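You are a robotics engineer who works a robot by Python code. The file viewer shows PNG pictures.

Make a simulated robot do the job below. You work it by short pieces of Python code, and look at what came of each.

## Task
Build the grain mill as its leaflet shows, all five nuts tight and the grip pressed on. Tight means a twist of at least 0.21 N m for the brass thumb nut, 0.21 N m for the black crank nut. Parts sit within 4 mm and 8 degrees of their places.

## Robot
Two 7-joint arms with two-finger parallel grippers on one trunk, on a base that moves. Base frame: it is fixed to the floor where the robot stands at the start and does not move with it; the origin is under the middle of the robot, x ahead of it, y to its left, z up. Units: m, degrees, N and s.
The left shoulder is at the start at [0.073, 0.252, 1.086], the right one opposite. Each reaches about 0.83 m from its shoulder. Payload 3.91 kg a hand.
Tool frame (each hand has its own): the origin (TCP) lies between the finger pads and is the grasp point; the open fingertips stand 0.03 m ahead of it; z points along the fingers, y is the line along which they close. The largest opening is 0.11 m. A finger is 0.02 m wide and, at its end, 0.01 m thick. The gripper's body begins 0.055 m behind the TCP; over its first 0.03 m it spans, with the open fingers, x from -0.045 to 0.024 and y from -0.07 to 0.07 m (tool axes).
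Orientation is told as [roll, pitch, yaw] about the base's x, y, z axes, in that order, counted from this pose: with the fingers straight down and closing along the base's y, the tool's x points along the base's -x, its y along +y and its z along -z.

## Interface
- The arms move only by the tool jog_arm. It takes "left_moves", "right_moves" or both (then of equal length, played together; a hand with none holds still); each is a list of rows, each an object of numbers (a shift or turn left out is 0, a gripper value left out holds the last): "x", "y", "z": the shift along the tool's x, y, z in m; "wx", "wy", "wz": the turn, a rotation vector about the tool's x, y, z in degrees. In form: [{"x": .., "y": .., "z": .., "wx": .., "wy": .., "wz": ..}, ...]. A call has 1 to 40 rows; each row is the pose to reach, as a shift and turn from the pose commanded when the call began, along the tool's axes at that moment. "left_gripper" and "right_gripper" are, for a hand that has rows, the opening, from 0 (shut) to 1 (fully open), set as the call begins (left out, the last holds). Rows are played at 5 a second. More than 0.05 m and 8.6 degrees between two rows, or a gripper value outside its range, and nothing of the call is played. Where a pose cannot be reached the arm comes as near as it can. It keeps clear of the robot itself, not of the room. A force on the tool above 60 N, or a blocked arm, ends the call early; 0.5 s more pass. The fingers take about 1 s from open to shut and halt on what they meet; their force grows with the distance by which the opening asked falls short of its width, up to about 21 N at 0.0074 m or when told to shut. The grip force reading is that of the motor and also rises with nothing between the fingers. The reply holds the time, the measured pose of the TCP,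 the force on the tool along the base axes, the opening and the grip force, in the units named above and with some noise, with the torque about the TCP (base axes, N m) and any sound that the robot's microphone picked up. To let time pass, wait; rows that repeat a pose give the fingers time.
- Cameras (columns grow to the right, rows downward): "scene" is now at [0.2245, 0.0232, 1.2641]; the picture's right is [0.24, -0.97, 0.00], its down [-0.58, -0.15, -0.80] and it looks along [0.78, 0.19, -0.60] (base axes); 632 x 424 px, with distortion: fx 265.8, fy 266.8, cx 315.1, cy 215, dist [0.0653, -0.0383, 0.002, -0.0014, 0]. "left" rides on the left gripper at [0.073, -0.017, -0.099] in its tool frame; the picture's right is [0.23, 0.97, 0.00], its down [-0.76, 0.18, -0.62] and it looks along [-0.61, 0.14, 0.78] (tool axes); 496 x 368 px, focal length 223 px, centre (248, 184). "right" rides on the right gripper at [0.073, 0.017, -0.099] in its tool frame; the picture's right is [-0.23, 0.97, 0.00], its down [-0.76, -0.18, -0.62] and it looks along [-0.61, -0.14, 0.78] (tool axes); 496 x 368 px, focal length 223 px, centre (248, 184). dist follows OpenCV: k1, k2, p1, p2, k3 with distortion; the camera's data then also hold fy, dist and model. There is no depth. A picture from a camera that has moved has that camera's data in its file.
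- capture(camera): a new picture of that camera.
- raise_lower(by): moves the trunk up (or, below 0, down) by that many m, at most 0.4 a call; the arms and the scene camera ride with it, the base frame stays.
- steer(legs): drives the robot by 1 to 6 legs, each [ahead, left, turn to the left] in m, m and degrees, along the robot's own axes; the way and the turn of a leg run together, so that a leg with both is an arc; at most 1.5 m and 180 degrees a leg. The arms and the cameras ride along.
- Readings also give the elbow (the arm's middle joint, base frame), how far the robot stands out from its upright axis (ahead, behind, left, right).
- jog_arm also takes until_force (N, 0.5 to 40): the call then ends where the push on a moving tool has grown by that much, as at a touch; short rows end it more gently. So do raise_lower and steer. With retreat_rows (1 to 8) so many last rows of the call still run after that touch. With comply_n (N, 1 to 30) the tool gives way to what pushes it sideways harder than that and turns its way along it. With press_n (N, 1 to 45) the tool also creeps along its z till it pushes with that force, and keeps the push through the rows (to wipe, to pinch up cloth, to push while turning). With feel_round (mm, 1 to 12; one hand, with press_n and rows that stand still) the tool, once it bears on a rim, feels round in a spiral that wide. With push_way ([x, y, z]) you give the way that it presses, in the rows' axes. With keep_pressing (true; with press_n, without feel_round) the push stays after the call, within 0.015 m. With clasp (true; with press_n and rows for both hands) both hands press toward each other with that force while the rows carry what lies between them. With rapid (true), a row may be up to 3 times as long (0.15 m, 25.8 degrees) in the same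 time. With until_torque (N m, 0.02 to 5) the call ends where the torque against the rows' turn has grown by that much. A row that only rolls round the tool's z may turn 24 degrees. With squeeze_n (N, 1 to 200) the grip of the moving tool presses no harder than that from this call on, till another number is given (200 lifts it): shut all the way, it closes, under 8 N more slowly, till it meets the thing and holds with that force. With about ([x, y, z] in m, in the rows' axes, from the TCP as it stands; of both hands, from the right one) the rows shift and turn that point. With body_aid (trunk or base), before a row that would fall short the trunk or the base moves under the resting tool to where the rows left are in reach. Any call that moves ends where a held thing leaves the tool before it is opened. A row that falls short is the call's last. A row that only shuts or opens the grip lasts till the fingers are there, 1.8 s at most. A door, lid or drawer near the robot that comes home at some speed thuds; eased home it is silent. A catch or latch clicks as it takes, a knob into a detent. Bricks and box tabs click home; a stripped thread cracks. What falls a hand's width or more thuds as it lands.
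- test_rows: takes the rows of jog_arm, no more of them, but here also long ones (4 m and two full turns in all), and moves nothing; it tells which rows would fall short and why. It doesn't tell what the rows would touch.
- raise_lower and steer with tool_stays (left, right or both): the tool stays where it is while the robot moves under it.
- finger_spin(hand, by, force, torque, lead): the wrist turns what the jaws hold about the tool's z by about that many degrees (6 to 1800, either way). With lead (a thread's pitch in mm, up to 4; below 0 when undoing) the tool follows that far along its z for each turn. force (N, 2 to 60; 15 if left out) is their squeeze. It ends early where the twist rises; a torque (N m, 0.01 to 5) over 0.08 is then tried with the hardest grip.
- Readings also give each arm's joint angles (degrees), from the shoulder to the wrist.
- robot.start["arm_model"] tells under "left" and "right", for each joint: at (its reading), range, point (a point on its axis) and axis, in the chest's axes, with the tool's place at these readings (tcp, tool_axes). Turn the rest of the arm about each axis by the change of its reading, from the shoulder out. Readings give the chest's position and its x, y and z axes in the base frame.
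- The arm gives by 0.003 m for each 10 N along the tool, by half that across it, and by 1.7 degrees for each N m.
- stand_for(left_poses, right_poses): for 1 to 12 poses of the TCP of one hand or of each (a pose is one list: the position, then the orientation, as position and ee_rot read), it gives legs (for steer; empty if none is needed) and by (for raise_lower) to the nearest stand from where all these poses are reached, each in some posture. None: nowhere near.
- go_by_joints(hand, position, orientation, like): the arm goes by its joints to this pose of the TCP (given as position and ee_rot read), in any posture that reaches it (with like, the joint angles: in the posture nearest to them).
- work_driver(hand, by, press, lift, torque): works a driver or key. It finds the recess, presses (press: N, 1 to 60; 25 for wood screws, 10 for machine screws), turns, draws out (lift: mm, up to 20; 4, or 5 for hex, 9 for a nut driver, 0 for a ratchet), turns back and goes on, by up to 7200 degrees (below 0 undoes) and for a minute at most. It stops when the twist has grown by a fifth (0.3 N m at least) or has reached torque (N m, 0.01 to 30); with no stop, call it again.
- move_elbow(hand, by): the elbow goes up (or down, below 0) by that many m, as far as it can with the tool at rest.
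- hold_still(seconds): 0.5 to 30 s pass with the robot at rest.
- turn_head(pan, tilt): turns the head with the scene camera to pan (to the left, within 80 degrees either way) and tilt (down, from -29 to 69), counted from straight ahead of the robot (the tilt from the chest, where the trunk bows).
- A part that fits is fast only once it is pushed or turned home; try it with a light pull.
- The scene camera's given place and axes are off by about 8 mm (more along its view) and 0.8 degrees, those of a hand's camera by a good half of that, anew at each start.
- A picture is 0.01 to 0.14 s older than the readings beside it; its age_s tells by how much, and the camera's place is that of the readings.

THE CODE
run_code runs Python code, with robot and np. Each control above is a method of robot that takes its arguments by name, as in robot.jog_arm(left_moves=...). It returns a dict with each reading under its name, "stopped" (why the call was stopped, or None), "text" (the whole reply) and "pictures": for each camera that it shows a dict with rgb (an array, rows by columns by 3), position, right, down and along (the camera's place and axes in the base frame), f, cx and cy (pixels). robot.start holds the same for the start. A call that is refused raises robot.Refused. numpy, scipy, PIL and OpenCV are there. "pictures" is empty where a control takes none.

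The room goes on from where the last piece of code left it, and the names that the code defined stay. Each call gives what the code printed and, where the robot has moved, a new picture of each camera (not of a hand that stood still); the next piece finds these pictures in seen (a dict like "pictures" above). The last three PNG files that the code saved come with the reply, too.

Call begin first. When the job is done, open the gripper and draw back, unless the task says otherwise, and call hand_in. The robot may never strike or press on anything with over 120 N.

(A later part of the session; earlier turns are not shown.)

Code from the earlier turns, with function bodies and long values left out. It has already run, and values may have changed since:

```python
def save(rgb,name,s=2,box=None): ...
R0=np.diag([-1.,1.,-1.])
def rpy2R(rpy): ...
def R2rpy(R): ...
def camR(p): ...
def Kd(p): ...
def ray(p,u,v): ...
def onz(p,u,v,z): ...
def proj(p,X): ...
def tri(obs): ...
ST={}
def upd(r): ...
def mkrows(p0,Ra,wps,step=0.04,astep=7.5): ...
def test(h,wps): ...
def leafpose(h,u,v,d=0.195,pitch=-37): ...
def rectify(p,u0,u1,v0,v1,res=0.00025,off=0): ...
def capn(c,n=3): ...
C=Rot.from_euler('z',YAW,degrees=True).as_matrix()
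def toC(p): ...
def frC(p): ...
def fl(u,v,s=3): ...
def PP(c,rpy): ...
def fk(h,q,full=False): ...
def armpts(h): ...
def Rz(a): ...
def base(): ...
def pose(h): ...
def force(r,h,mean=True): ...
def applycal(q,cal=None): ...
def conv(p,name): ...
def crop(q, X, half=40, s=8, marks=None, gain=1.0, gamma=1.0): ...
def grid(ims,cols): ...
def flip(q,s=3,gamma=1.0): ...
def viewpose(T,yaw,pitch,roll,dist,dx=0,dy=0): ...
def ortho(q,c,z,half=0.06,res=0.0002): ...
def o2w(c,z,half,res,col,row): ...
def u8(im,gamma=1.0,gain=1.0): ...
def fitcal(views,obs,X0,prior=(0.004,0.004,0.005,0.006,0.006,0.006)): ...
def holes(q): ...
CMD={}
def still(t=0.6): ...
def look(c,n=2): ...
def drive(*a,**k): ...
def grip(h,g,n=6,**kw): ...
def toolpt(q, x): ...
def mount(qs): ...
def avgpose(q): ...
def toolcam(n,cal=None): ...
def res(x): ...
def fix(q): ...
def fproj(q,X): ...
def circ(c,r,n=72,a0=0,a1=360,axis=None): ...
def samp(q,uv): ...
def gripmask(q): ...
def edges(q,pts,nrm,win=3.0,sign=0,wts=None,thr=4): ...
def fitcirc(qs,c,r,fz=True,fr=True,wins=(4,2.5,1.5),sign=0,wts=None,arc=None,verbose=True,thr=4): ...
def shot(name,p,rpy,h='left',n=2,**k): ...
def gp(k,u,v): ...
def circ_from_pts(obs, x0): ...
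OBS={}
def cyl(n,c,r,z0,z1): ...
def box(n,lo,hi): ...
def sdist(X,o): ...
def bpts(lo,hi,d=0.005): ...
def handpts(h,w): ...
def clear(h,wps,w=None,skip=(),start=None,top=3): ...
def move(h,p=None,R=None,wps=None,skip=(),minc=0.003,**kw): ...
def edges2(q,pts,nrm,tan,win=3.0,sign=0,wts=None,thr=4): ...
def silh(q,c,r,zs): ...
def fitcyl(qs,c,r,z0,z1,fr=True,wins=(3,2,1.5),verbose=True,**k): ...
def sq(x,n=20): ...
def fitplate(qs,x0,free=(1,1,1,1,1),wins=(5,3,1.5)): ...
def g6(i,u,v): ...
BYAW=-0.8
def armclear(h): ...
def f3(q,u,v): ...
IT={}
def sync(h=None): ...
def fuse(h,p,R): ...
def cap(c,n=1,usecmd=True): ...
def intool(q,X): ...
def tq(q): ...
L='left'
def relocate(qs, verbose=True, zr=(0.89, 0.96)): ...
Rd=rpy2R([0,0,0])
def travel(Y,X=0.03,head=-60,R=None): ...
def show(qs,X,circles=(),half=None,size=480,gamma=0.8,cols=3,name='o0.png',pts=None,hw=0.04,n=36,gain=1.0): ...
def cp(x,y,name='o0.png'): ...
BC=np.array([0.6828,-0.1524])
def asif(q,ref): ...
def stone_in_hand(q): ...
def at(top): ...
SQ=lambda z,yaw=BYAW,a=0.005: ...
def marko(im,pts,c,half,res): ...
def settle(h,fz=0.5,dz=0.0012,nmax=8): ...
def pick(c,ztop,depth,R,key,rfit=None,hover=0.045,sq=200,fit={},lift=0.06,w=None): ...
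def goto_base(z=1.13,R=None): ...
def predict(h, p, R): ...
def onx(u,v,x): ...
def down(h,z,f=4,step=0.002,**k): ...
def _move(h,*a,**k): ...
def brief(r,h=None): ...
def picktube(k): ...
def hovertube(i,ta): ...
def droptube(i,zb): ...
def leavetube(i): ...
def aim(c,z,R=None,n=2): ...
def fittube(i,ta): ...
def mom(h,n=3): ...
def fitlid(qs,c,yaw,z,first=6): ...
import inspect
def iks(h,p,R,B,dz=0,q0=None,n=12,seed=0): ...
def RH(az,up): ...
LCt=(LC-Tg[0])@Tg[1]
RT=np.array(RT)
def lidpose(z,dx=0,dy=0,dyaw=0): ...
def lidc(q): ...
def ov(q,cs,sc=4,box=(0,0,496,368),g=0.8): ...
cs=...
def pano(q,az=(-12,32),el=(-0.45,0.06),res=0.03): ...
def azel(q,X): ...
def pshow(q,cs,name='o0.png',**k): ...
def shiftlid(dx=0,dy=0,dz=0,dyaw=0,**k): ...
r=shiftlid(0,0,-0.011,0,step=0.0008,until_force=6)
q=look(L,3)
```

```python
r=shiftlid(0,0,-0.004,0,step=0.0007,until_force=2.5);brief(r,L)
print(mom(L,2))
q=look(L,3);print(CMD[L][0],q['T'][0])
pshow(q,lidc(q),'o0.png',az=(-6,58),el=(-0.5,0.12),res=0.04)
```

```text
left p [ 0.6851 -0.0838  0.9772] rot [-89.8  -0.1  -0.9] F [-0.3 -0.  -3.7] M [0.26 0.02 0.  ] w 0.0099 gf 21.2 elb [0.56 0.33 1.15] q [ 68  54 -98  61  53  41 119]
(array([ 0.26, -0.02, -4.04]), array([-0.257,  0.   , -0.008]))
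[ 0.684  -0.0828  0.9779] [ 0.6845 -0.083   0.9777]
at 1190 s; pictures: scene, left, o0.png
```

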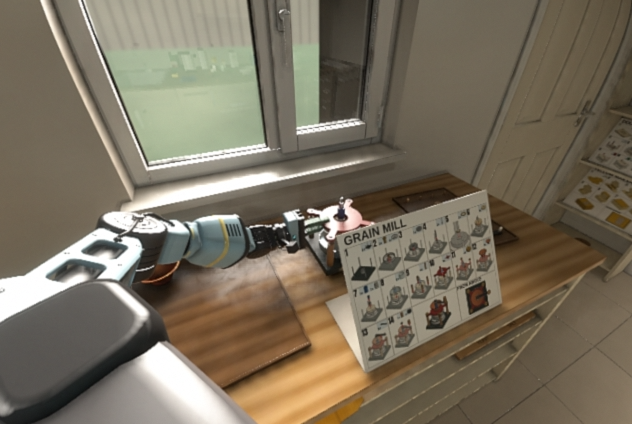

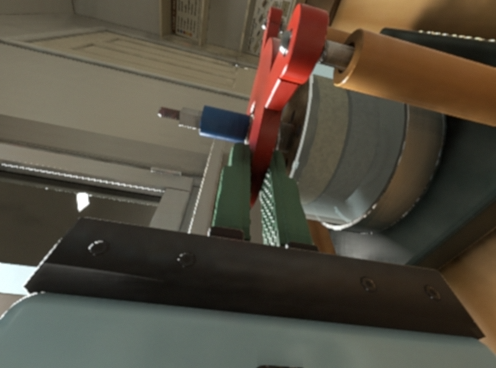

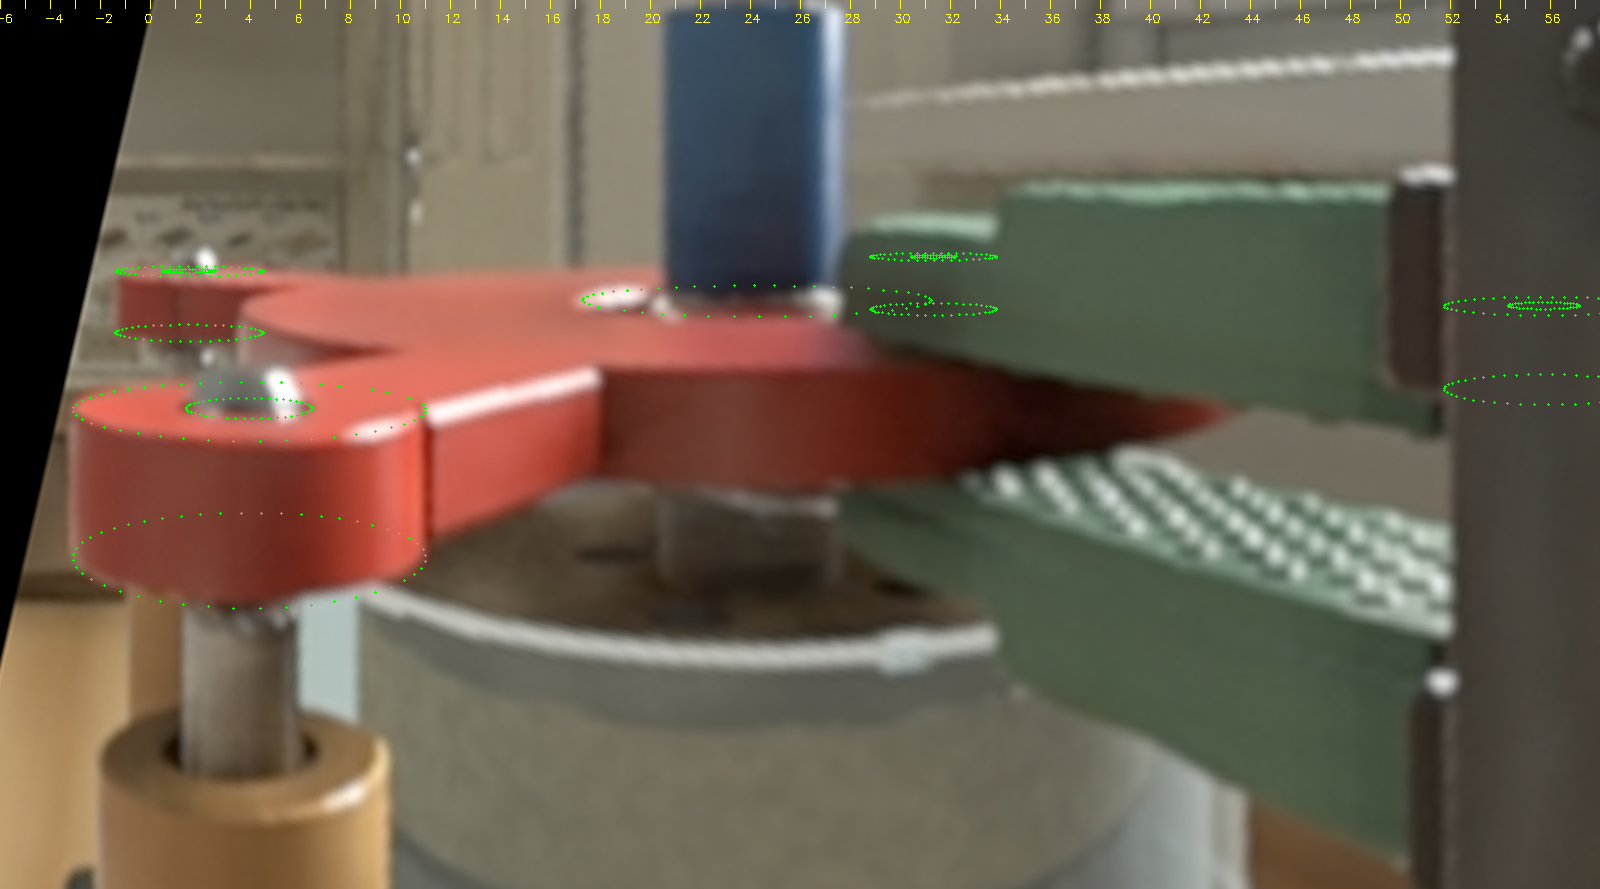

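```python
r=shiftlid(0,0,-0.001,0,step=0.0005,until_force=2.5)
r=grip(L,0.0140/0.11,n=6);brief(r,L)
print(mom(L,2))
q=look(L,3);print(CMD[L][0],q['T'][0])
pshow(q,lidc(q),'o0.png',az=(-6,58),el=(-0.5,0.12),res=0.04)
```

```text
left p [ 0.6854 -0.0837  0.9788] rot [-89.7  -0.1  -0.9] F [ 0.1 -0.2 -2.5] M [ 0.1  -0.02  0.  ] w 0.0147 gf 0.8 elb [0.56 0.33 1.16] q [ 68  54 -98  61  53  41 120]
(array([ 0.17, -0.08, -2.64]), array([-0.061, -0.035,  0.002]))
[ 0.6841 -0.0829  0.9769] [ 0.6846 -0.0831  0.9774]
at 1194 s; pictures: scene, left, o0.png
```

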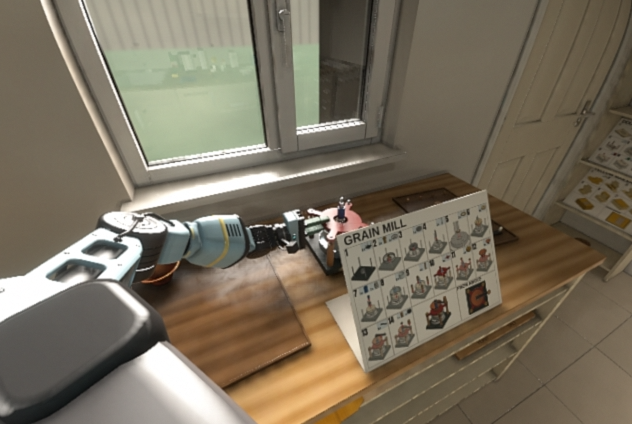

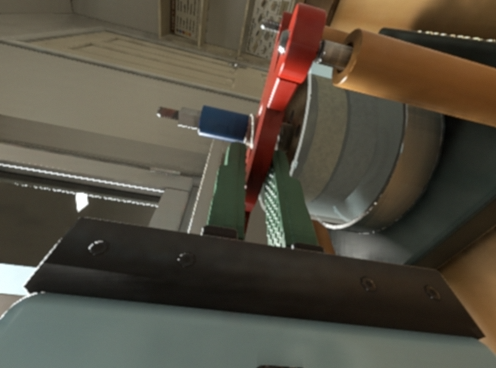

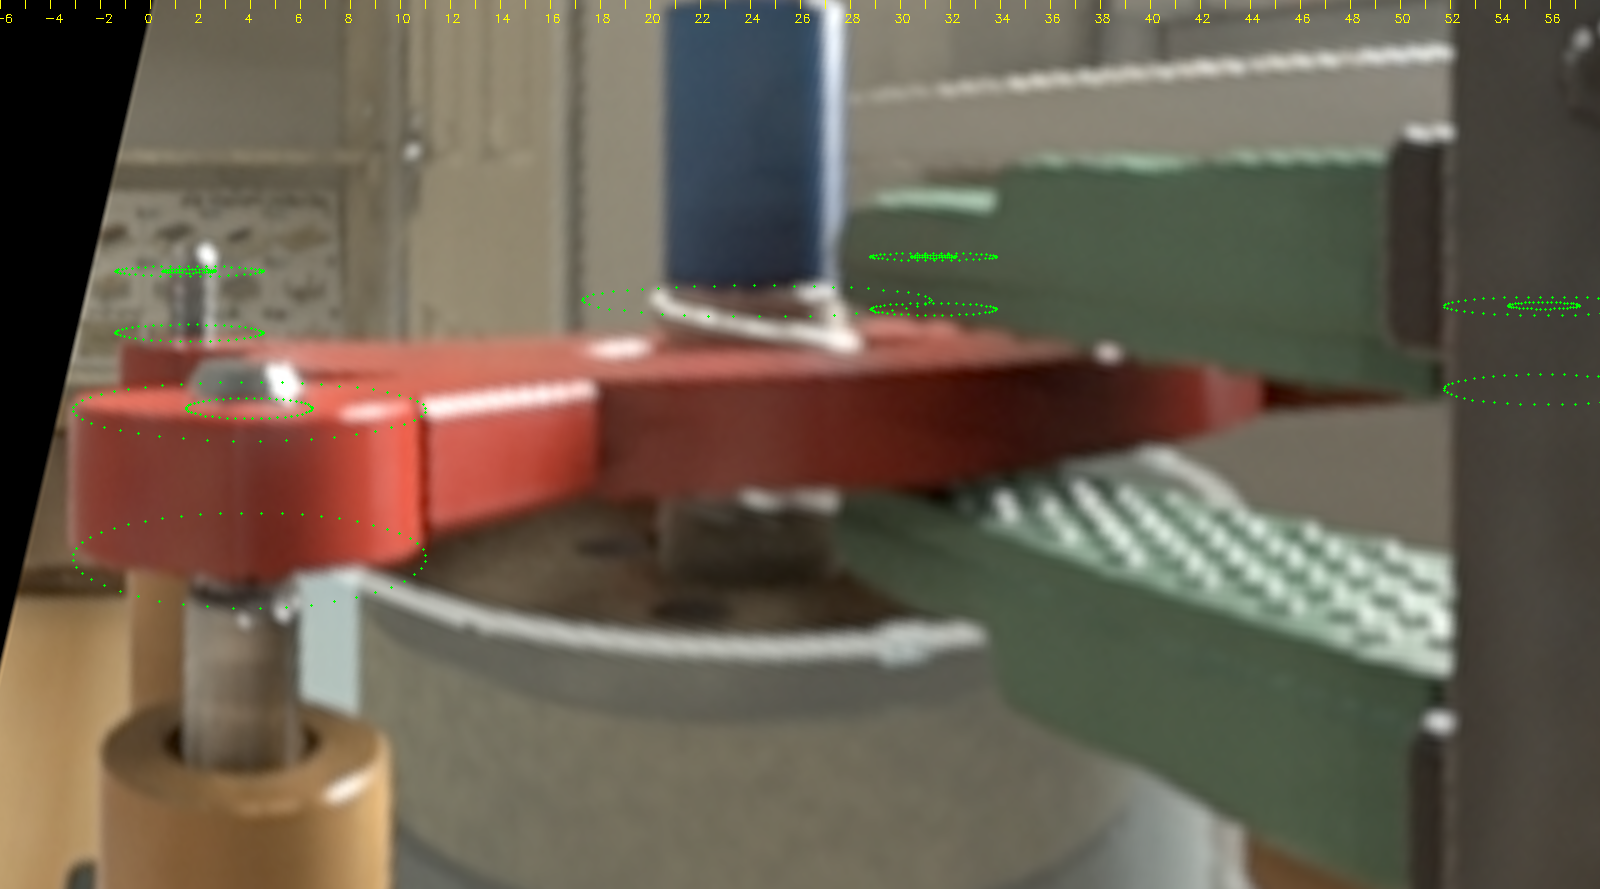

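```python
p,R=CMD[L]
r=move(L,p-R[:,2]*0.032,R,skip='all',step=0.001,until_force=8);brief(r,L);print([l for l in r['text'].split('\n') if 'sound' in l or 'heard' in l])
print(mom(L,1))
q=look(L,3);print(CMD[L][0],q['T'][0])
pshow(q,[],'o0.png',az=(-6,58),el=(-0.5,0.12),res=0.04)
```

```text
left p [ 0.6853 -0.0518  0.9766] rot [-89.8  -0.1  -0.9] F [ 0.5 -0.4  0.1] M [-0.01 -0.04 -0.01] w 0.0137 gf 0.0 elb [0.57 0.36 1.16] q [  68   59 -100   66   55   42  117]
left p [ 0.6853 -0.0518  0.9766] rot [-89.8  -0.1  -0.9] F [ 0.5 -0.4  0.1] M [-0.01 -0.04 -0.01] w 0.0137 gf 0.0 elb [0.57 0.36 1.16] q [  68   59 -100   66   55   42  117]
[]
(array([ 0.45, -0.29,  0.29]), array([ 0.004, -0.   ,  0.02 ]))
[ 0.6848 -0.051   0.9771] [ 0.685  -0.0512  0.9772]
at 1202 s; pictures: scene, left, o0.png
```

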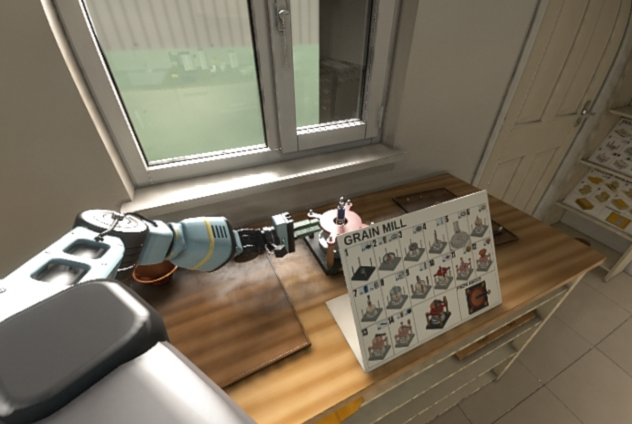

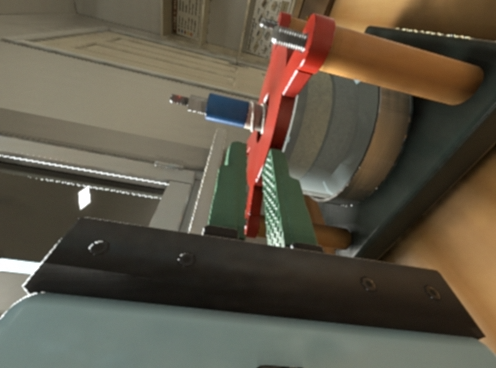

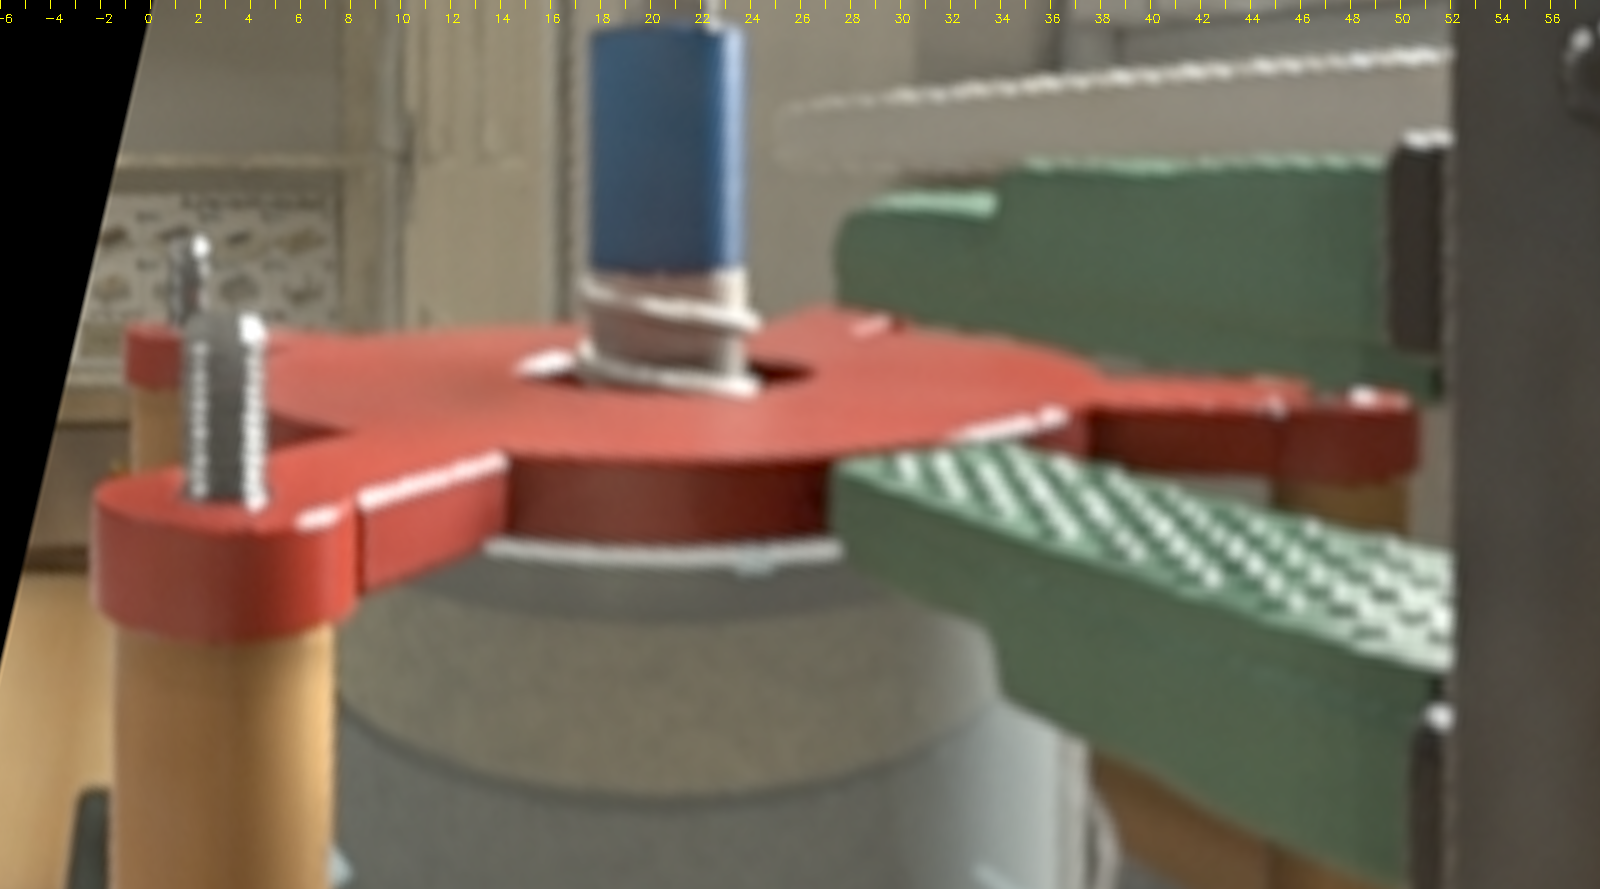

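```python
OBS['lid']=cyl(BC,0.065,0.958,0.970) if False else ('c',BC[0],BC[1],0.065,0.958,0.970)
for i,p_ in enumerate(RT): OBS['boss%d'%i]=('c',p_[0],p_[1],0.0122,0.958,0.970);OBS['rod%d'%i]=('c',p_[0],p_[1],0.0045,0.86,0.986)
p,R=CMD[L]
move(L,[p[0],0.02,p[2]+0.003],R,skip='all',step=0.015,quiet=True)
r=move(L,[0.68,0.05,1.10],R,quiet=True)
wps=[(np.array([0.68,0.05,1.08]),Rd)]
print(robot.test_rows(left_moves=mkrows(*CMD[L],wps))['text'],predict(L,*wps[0]),clear(L,wps))
r=move(L,wps=wps,grip=0.45)
```

```text
left hand would fall short: row 3, 4, 5, 6, 7, 8, 9, 10, 11, 12 (row 3: joint 7 at its end (1 is at the shoulder); short by 0.001 m and 5.0 degrees; another posture of the arm reaches the last pose; with body_aid the robot looks for a place from which the rows are in reach) ([0.328, 0.323, 0.192], array([102.,  61., -97.,  79.,  93., -88.,  77.]), array([0.58, 0.34, 1.28])) [('leaflet', 0.1014), ('rod0', 0.1382), ('boss0', 0.1408)]
Traceback (most recent call last):
  File "code128", line 8, in <module>
    r=move(L,wps=wps,grip=0.45)
  File "code30", line 11, in move
    return _move(h,wps=wps,**kw)
  File "code83", line 12, in _move
    r=__move(h,*a,**k)
  File "code38", line 14, in _move
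    if 'every row is in reach' not in t: raise RuntimeError(t)
                                         ^^^^^^^^^^^^^^^^^^^^^
RuntimeError: left hand would fall short: row 3, 4, 5, 6, 7, 8, 9, 10, 11, 12 (row 3: joint 7 at its end (1 is at the shoulder); short by 0.001 m and 5.0 degrees; another posture of the arm reaches the last pose; with body_aid the robot looks for a place from which the rows are in reach)
at 1205 s; pictures: scene, left
```

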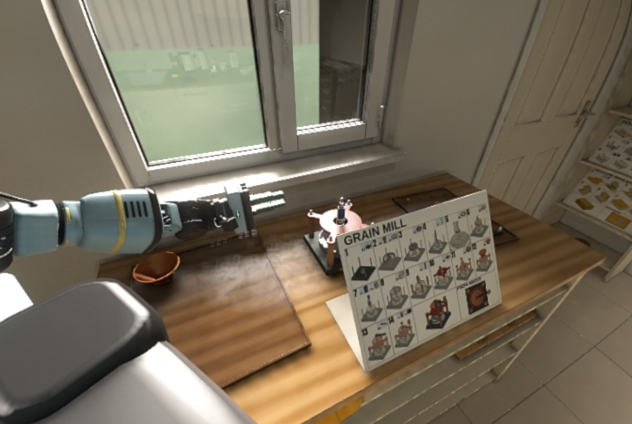

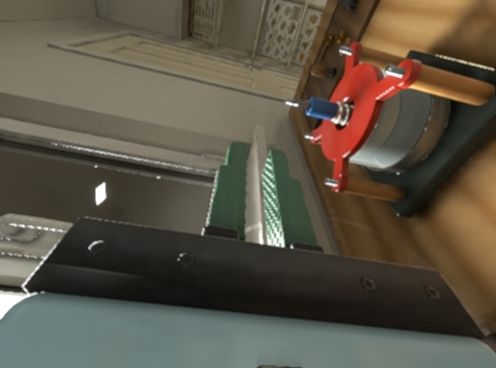

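```python
r=move(L,[0.66,0.10,1.17],CMD[L][1])
def jpath(h,q1):
    Rc=C.T@np.array(ST['chest axes']).T;pc=toC(ST['chest position']);q0=np.array(ST[h+'_joint angles']);H=handpts(h,ST[h+'_gripper_width']);best={}
    for t in np.linspace(0,1,21):
        a,b=fk(h,q0+t*(np.array(q1)-q0));X=pc+Rc@a+H@(Rc@b).T
        for n,o in OBS.items(): best[n]=min(best.get(n,9),sdist(X,o).min())
    return [(n,round(float(v),3)) for n,v in sorted(best.items(),key=lambda a:a[1])[:3]]
def goj(h,p,R,like):
    r=upd(robot.go_by_joints(hand=h,position=list(map(float,C@np.array(p))),orientation=list(map(float,R2rpy(C@R))),like=list(map(float,like))));still(0.6);sync(h);brief(r,h);return r
pr=predict(L,np.array([0.66,0.10,1.14]),Rd);print(pr,jpath(L,pr[1]))
print(R2rpy(C@Rd),ST['left_ee_rot'],R2rpy(C@CMD[L][1]))
```

```text
left p [0.6598 0.1012 1.1716] rot [-89.8  -0.2  -0.8] F [ 0.6 -0.  -0.2] M [-0.   -0.01  0.03] w 0.0137 gf 0.0 elb [0.53 0.55 1.27] q [ 80  99 -92 107  33  28 140]
([0.387, 0.428, 0.272], array([-21., 147., -26., 100.,  21.,  34., 172.]), array([0.49, 0.33, 1.49])) [('sill', 0.161), ('hopper', 0.179), ('leaflet', 0.181)]
[ 0.   0.  12.6] [-89.8, -0.2, 11.8] [-89.8694  -0.069   11.7111]
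at 1206 s; pictures: scene, left
```

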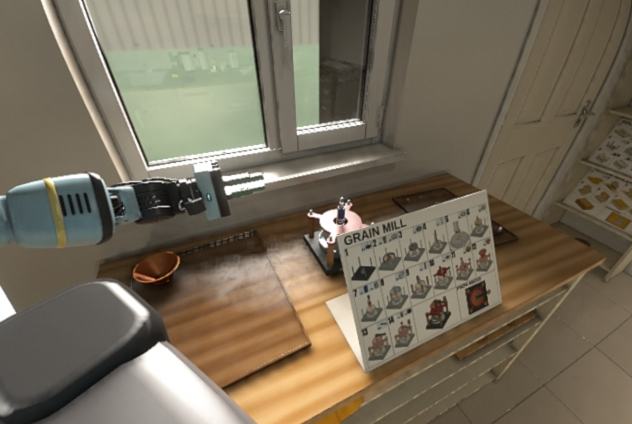

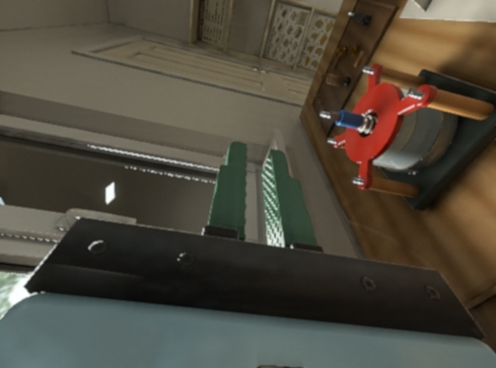

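```python
x,y,a=base()
o=iks(L,np.array([0.66,0.10,1.14]),Rd,(x,y,a),q0=np.array([100,90,-90,100,80,-85,80.]));print(o)
qq=o[0][1];print(jpath(L,qq))
if jpath(L,qq)[0][1]>0.08:
    r=goj(L,[0.66,0.10,1.14],Rd,qq)
```

```text
[(15.9, array([104.,  70., -88.,  89.,  93., -99.,  80.]), array([0.58, 0.39, 1.28]), array([0.66, 0.1 , 1.33]))]
[('sill', 0.125), ('leaflet', 0.146), ('wall', 0.155)]
left p [0.659  0.1012 1.155 ] rot [-1.3 -0.7 -0.2] F [-0.7 -1.1 -0.6] M [-0.01  0.01 -0.01] w 0.0137 gf 0.0 elb [0.58 0.4  1.29] q [ 105   71  -86   92   93 -100   81]
at 1212 s; pictures: scene, left
```

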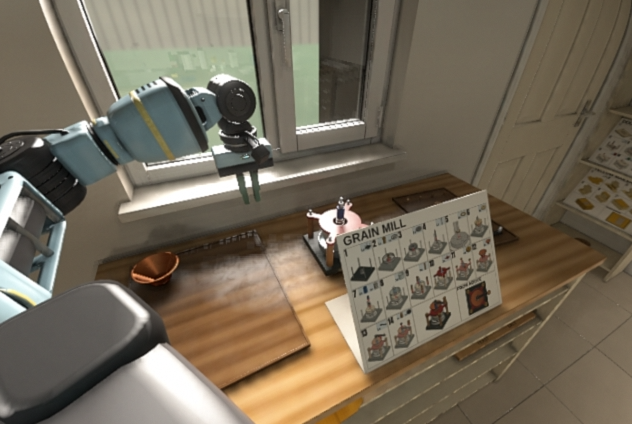

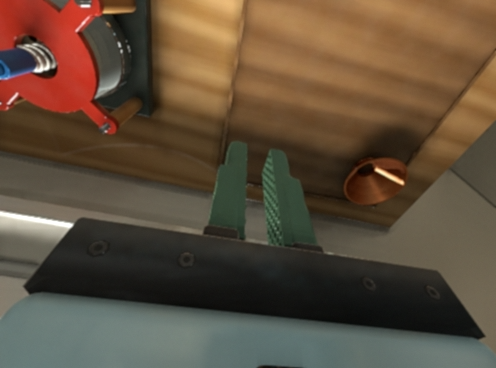

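```python
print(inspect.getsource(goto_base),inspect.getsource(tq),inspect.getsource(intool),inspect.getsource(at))
move(L,[0.66,0.20,1.16],Rd,quiet=True,grip=0.45)
r=travel(-0.05,R=Rd);brief(r,L)
upd(robot.turn_head(pan=50,tilt=45))
move(L,[0.69,-0.15,1.2],Rd,quiet=True)
a0=shot('a0',[0.72,-0.15,1.11],[0,0,0]);a1=shot('a1',[0.69,-0.11,1.11],[0,0,70])
c,yw,Hs=fitlid([a0,a1],BC,BYAW,0.969)
c2,_=fitcirc([a0,a1],np.r_[BC[:2],0.969],0.064,wins=(4,3,1.5),sign=-1,wts=(1,-1,0),arc=(-100,100))
show([a0,a1],np.r_[BC[:2],0.97],circles=[(c2,0.064)]+[(np.r_[p[:2],0.985],0.003) for p in RT],hw=0.12,size=700)
```

```text
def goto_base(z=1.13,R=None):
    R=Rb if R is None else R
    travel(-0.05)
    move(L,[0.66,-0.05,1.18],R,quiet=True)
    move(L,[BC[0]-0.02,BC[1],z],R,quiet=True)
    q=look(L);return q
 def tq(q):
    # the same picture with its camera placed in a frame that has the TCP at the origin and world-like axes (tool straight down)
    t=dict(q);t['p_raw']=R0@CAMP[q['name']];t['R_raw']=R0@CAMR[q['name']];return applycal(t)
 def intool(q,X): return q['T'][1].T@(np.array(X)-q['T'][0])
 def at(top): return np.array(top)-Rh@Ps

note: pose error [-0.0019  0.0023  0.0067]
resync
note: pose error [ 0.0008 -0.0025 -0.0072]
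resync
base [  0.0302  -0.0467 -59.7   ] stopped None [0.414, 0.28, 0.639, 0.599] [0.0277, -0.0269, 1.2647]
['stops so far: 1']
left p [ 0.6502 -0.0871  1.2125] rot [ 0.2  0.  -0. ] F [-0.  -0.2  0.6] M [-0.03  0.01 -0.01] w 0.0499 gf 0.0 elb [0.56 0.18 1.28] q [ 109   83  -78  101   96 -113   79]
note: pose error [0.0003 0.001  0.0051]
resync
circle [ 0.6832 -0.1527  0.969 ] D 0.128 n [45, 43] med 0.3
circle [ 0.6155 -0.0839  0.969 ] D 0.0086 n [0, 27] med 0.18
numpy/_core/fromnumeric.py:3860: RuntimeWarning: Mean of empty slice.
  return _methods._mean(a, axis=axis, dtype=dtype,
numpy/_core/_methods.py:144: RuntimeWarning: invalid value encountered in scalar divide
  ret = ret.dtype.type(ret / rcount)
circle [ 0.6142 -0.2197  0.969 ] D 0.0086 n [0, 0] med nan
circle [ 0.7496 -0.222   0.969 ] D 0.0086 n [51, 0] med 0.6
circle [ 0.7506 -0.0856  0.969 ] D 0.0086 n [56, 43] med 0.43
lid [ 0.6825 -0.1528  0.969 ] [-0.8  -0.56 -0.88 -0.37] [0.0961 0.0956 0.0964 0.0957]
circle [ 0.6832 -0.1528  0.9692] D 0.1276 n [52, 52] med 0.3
at 1227 s; pictures: scene, right, left, o0.png
```

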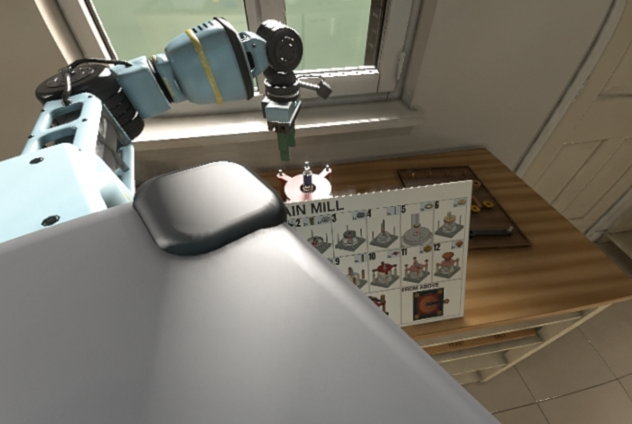

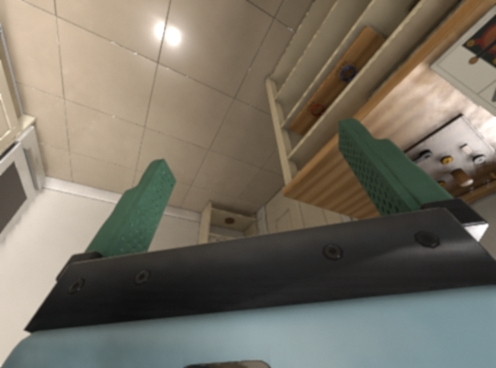

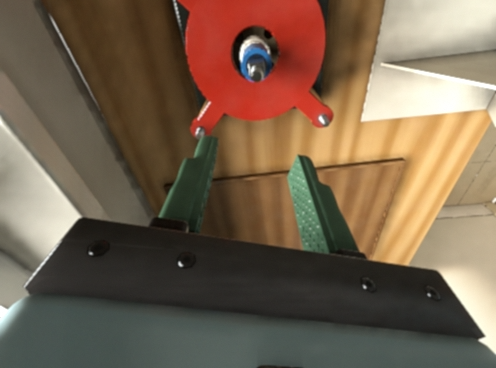

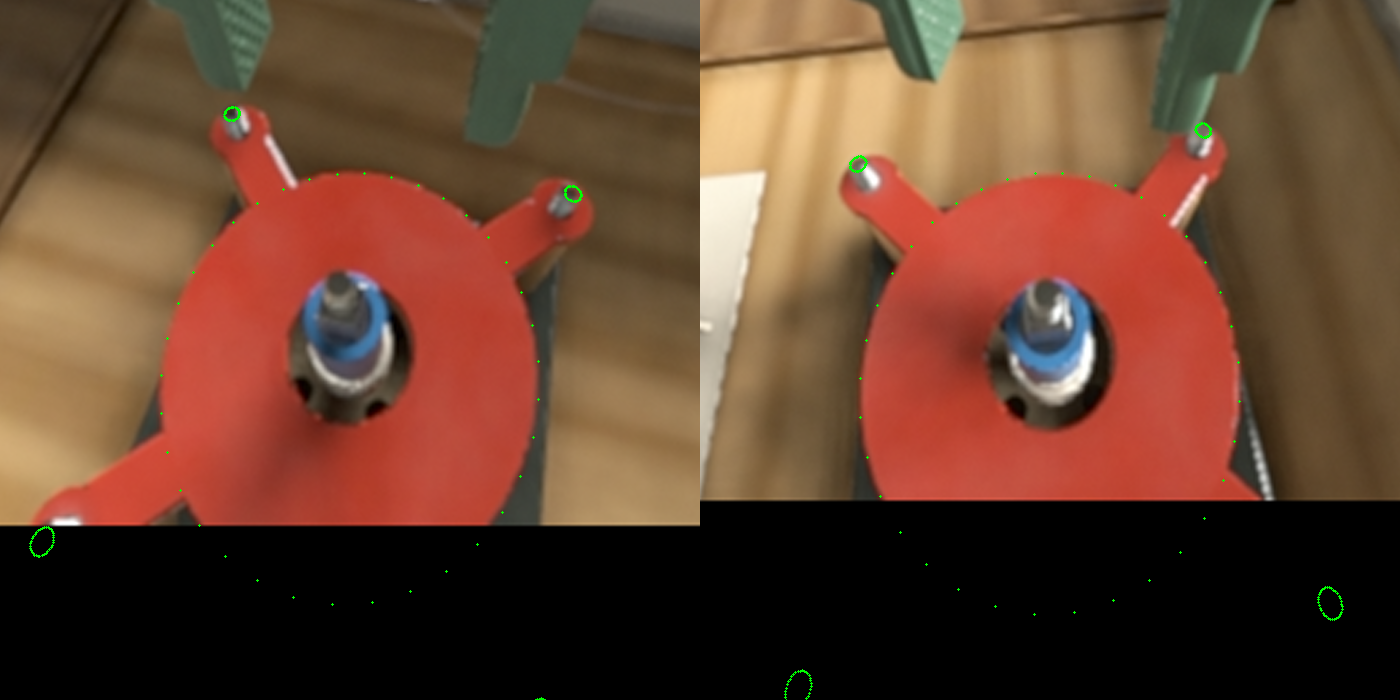

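```python
move(L,[0.67,-0.10,1.15],Rd,quiet=True)
r=travel(-0.74,R=Rd);brief(r,L);print(IT)
r=move(L,[0.64,-0.62,1.08],Rd);print(armclear(L))
b0=shot('b0',[0.63,-0.60,0.97],[0,0,0]);print(armclear(L))
save(b0['rgb'],'o0.png',2)
```

```text
base [  0.0272  -0.7373 -60.1   ] stopped None [0.416, 0.28, 0.638, 0.599] [0.1729, -0.6977, 1.2624]
['stops so far: 1']
left p [ 0.6444 -0.7905  1.2206] rot [ 0.1 -0.1 -0.6] F [-0.7  0.2 -1.2] M [ 0.04 -0.01 -0.02] w 0.0499 gf 0.0 elb [ 0.57 -0.52  1.28] q [ 104   80  -72   99   95 -114   79]
{'t1': array([ 0.7991, -0.5391,  0.9414]), 't2': array([ 0.7922, -0.5984,  0.9415]), 't3': array([ 0.7859, -0.6578,  0.9403]), 't4': array([ 0.7799, -0.7164,  0.9406]), 'bush': array([ 0.7549, -0.609 ,  0.894 ]), 'spring': array([ 0.7405, -0.5207,  0.8945]), 'blk': array([ 0.6789, -0.5219,  0.8721]), 'grip': array([ 0.6906, -0.5811,  0.9031]), 'n1': array([ 0.5992, -0.564 ,  0.8727]), 'n2': array([ 0.6107, -0.6432,  0.8733]), 'n3': array([ 0.6205, -0.6945,  0.8733]), 'n4': array([ 0.6928, -0.6318,  0.8726]), 'washer': array([ 0.572 , -0.6933,  0.8587]), 'blue': array([ 0.5554, -0.5106,  0.8925]), 'shafttop': array([ 0.7056, -0.7041,  1.018 ]), 'collar': array([ 0.7067, -0.7039,  0.8926]), 'pin': array([ 0.5146, -0.6843,  0.8817]), 'b1a': array([ 0.6356, -0.5204,  0.8654]), 'b2a': array([ 0.668 , -0.6761,  0.8657]), 'b2b': array([ 0.62  , -0.6704,  0.8647]), 'hub': array([ 0.5264, -0.5746,  0.874 ])}
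left p [ 0.6398 -0.6194  1.0831] rot [-0.5  0.  -0.3] F [ 0.2 -0.3  0.4] M [-0.01  0.01 -0.03] w 0.0499 gf 0.0 elb [ 0.47 -0.36  1.27] q [ 94 114 -86 115  92 -90  62]
[0.084, 0.069, 0.081]
[0.084, 0.069, 0.051]
at 1239 s; pictures: scene, right, left, o0.png
```

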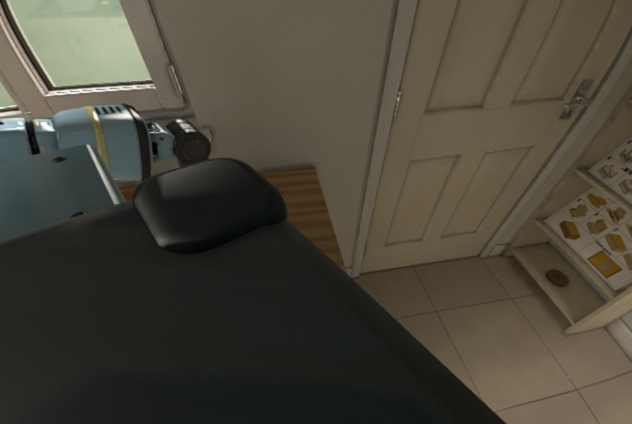

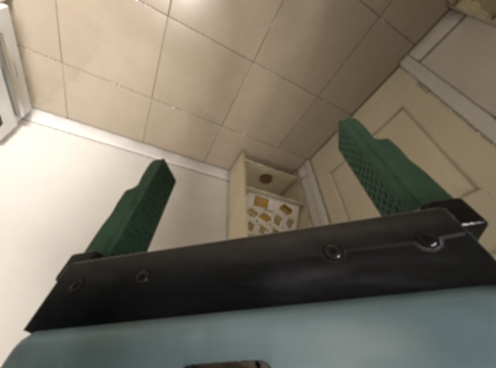

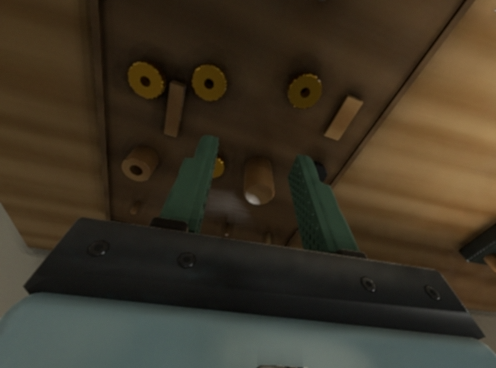

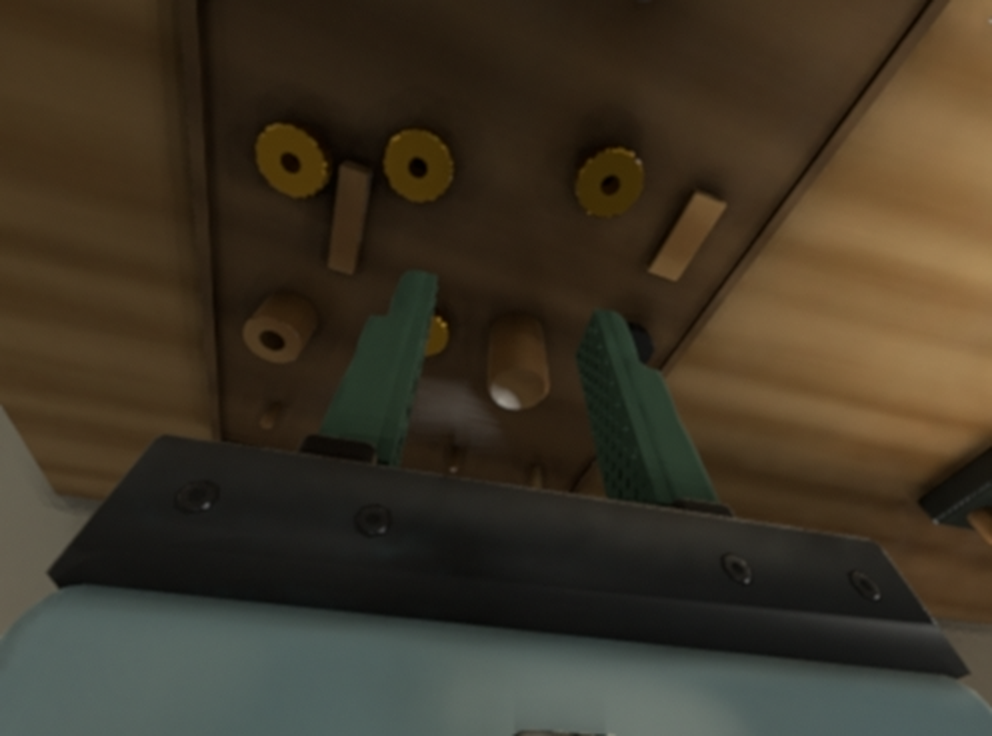

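```python
print(predict(L,np.array([0.58,-0.64,0.94]),Rd))
b1=shot('b1',[0.58,-0.64,0.94],[0,0,0]);print(armclear(L))
NT={}
for k in ('n1','n2','n3','n4'):
    c,rr=fitcirc([b0,b1],IT[k],0.0145,wins=(5,3,1.5),sign=-1,wts=(1,1,-2));h,rh=fitcirc([b0,b1],c,0.004,wins=(3,2,1.5),sign=1,wts=(1,1,-2),fz=False);NT[k]=c
show([b1,b1,b1],NT['n1'],circles=[(NT[k],0.015) for k in NT],hw=0.03,gain=2)
ims=[crop(b1,NT[k],b1['f']*0.03/((NT[k]-b1['position'])@b1['along']),480/(2*b1['f']*0.03/((NT[k]-b1['position'])@b1['along']))+1e-6,None,gamma=0.6,gain=1.5)[:480,:480] for k in ('n1','n2','n3','n4')]
save(grid(ims,4),'o0.png',1)
```

```text
([0.08, 0.065, 0.04], array([  88.,  109., -109.,  122.,   77.,  -66.,   76.]), array([ 0.48, -0.38,  1.26]))
[0.08, 0.065, 0.041]
circle [ 0.5982 -0.5638  0.8715] D 0.028 n [60, 49] med 0.23
circle [ 0.5989 -0.5631  0.8715] D 0.007 n [60, 60] med 0.19
circle [ 0.6096 -0.6429  0.8718] D 0.0282 n [60, 60] med 0.19
circle [ 0.6102 -0.6429  0.8718] D 0.0068 n [60, 60] med 0.11
circle [ 0.6195 -0.6936  0.8719] D 0.0283 n [60, 31] med 0.18
circle [ 0.62   -0.6942  0.8719] D 0.0071 n [60, 23] med 0.14
circle [ 0.6921 -0.6311  0.8706] D 0.0273 n [22, 60] med 0.31
circle [ 0.6942 -0.6311  0.8706] D 0.0057 n [0, 60] med 0.07
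at 1240 s; pictures: scene, left, o0.png
```

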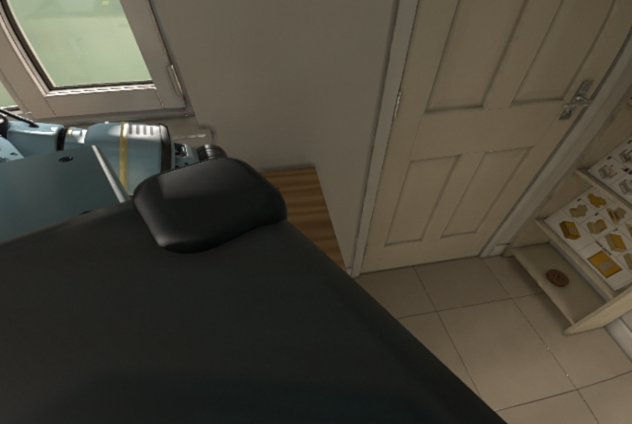

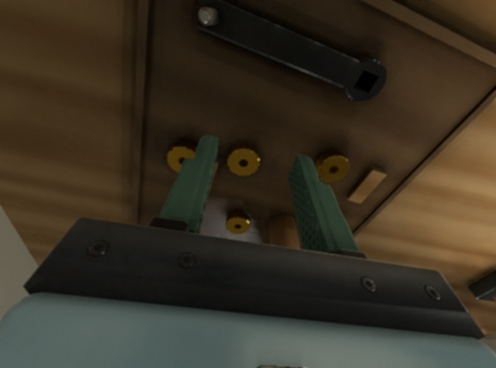

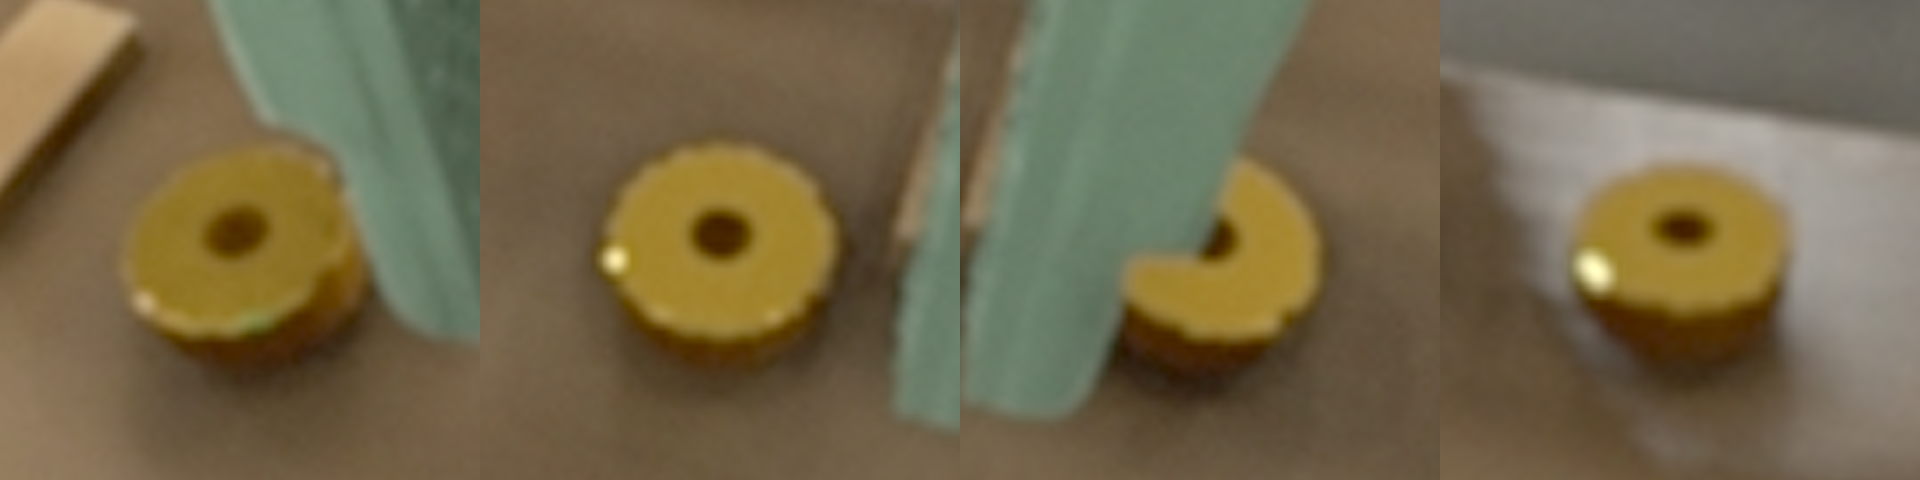

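```python
NT={'n1':np.array([0.5986,-0.5635,0.872]),'n2':np.array([0.6099,-0.6429,0.872]),'n3':np.array([0.6198,-0.694,0.872]),'n4':np.array([0.6925,-0.6313,0.872])}
for k in NT:
    OBS[k]=('c',NT[k][0],NT[k][1],0.0145,0.85,0.873)
for k in NT:
    for yw in (-45,-6,30,60,84):
        R=rpy2R([0,0,yw]);p=np.r_[NT[k][:2],0.891]
        print(k,yw,predict(L,p,R)[:2],clear(L,[(p,R)],w=0.042,skip=(k,'counter'),start=(p+[0,0,0.05],R)))
```

```text
n1 -45 ([0.091, 0.076, 0.014], array([  82.,  113., -116.,  114.,   78.,  -52.,   19.])) [('blockA', 0.0095), ('crank', 0.024), ('blk', 0.037)]
n1 -6 ([0.086, 0.071, 0.011], array([  85.,  113., -118.,  114.,   77.,  -54.,   58.])) [('blockA', 0.0075), ('n2', 0.0262), ('crank', 0.0445)]
n1 30 ([0.08, 0.065, 0.008], array([  88.,  114., -119.,  114.,   77.,  -55.,   93.])) [('blockA', 0.0106), ('n2', 0.0267), ('crank', 0.039)]
n1 60 ([0.075, 0.06, 0.004], array([  91.,  115., -121.,  114.,   76.,  -57.,  123.])) [('crank', 0.0216), ('blockA', 0.0242), ('grip', 0.0354)]
n1 84 ([0.069, 0.054, 0.0], array([  94.,  116., -123.,  114.,   75.,  -58.,  146.])) [('crank', 0.0194), ('blockA', 0.0307), ('grip', 0.0363)]
n2 -45 ([0.075, 0.063, 0.044], array([  84.,  101., -114.,  112.,   78.,  -56.,   29.])) [('blockB', 0.0159), ('n3', 0.0187), ('n4', 0.0345)]
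n2 -6 ([0.074, 0.062, 0.043], array([  85.,  102., -115.,  112.,   78.,  -56.,   68.])) [('blockB', 0.0003), ('n3', 0.005), ('n1', 0.0262)]
n2 30 ([0.073, 0.061, 0.042], array([  87.,  102., -116.,  112.,   77.,  -57.,  104.])) [('blockB', -0.005), ('n3', 0.005), ('n1', 0.0267)]
n2 60 ([0.071, 0.059, 0.041], array([  88.,  102., -117.,  112.,   77.,  -57.,  133.])) [('blockB', -0.0041), ('n3', 0.015), ('crank', 0.0306)]
n2 84 ([0.071, 0.058, 0.04], array([  89.,  102., -118.,  112.,   77.,  -57.,  157.])) [('blockB', 0.0069), ('n3', 0.0257), ('n4', 0.0291)]
n3 -45 ([0.071, 0.063, 0.064], array([  85.,   93., -112.,  108.,   79.,  -58.,   33.])) [('blockB', -0.005), ('n2', 0.0187), ('holder', 0.042)]
n3 -6 ([0.071, 0.063, 0.064], array([  85.,   93., -113.,  108.,   79.,  -58.,   72.])) [('blockB', -0.005), ('n2', 0.005), ('n4', 0.0489)]
n3 30 ([0.07, 0.063, 0.064], array([  86.,   93., -113.,  108.,   79.,  -58.,  108.])) [('blockB', 0.0), ('n2', 0.005), ('holder', 0.0426)]
n3 60 ([0.07, 0.063, 0.064], array([  86.,   93., -113.,  108.,   79.,  -58.,  138.])) [('blockB', 0.0114), ('n2', 0.015), ('holder', 0.0284)]
n3 84 ([0.07, 0.063, 0.064], array([  86.,   94., -113.,  108.,   79.,  -58.,  162.])) [('blockB', 0.0032), ('n2', 0.0257), ('holder', 0.0291)]
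n4 -45 ([0.07, 0.062, 0.063], array([  87.,   97., -114.,   93.,   89.,  -57.,   12.])) [('blockB', 0.0073), ('grip', 0.0099), ('holder', 0.0335)]
n4 -6 ([0.07, 0.062, 0.063], array([  87.,   97., -114.,   93.,   89.,  -57.,   51.])) [('grip', -0.0073), ('blockB', 0.0095), ('holder', 0.0152)]
n4 30 ([0.07, 0.062, 0.063], array([  87.,   97., -114.,   93.,   89.,  -57.,   87.])) [('grip', -0.0031), ('holder', 0.0154), ('blockB', 0.0258)]
n4 60 ([0.07, 0.062, 0.063], array([  87.,   97., -114.,   93.,   89.,  -57.,  117.])) [('grip', 0.0156), ('holder', 0.0292), ('blockB', 0.0335)]
n4 84 ([0.07, 0.062, 0.063], array([  87.,   97., -114.,   93.,   89.,  -57.,  141.])) [('blockB', 0.024), ('grip', 0.0251), ('n2', 0.0291)]
at 1240 s; pictures: none, as the robot has not moved
```

```python
NF=dict(sign=1,wts=(1,1,-2))
def nutin(q,zt,c0=(0,0),ro=0.014,wts=(1,1,-2),showit=True,name='o0.png'):
    t=tq(q)
    h,rh=fitcirc([t],np.r_[c0,zt],0.0035,fz=False,wins=(4,2.5,1.5),sign=1,wts=wts)
    o,r_=fitcirc([t],h,ro,fz=False,fr=False,wins=(3,2,1.5),sign=-1,wts=wts,arc=(-60,60))
    if showit: show([t],h,circles=[(h,rh),(h,ro)],hw=0.03,size=600,gamma=0.6,name=name)
    return h,o
print(R0)
R=rpy2R([0,0,-45])
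move(L,[0.61,-0.643,0.97],R,quiet=True,grip=0.38)
qg,q,zt=pick(NT['n2'],0.872,0.0105,R,'n2',rfit=0.0035,fit=NF,hover=0.035)
print(zt);h,o=nutin(q,zt);h2,o2=nutin(qg,zt,showit=False)
```

```text
[[-1.  0.  0.]
 [ 0.  1.  0.]
 [ 0.  0. -1.]]
circle [ 0.6113 -0.6439  0.872 ] D 0.0071 n [60] med 0.08
hover offset mm [ 1.43 -1.01]
clear [('counter', 0.0025), ('blockB', 0.015), ('n3', 0.0176)]
left p [ 0.6104 -0.6432  0.8909] rot [  0.3  -0.1 -44.8] F [-0.2 -0.3  0.3] M [ 0.01  0.03 -0.02] w 0.0271 gf 21.1 elb [ 0.51 -0.41  1.26] q [  83  102 -113  112   77  -56   29]
w 0.0271 [ 0.  -0.1 -0.4] [0.082, 0.068, 0.053]
-0.019299453015760193
circle [ 0.0009  0.0003 -0.0193] D 0.0073 n [60] med 0.1
circle [-0.     -0.0002 -0.0193] D 0.028 n [58] med 0.22
circle [ 0.0009  0.0003 -0.0193] D 0.0073 n [60] med 0.1
circle [ 0.0007 -0.0004 -0.0193] D 0.028 n [57] med 0.28
at 1253 s; pictures: scene, left, o0.png
```

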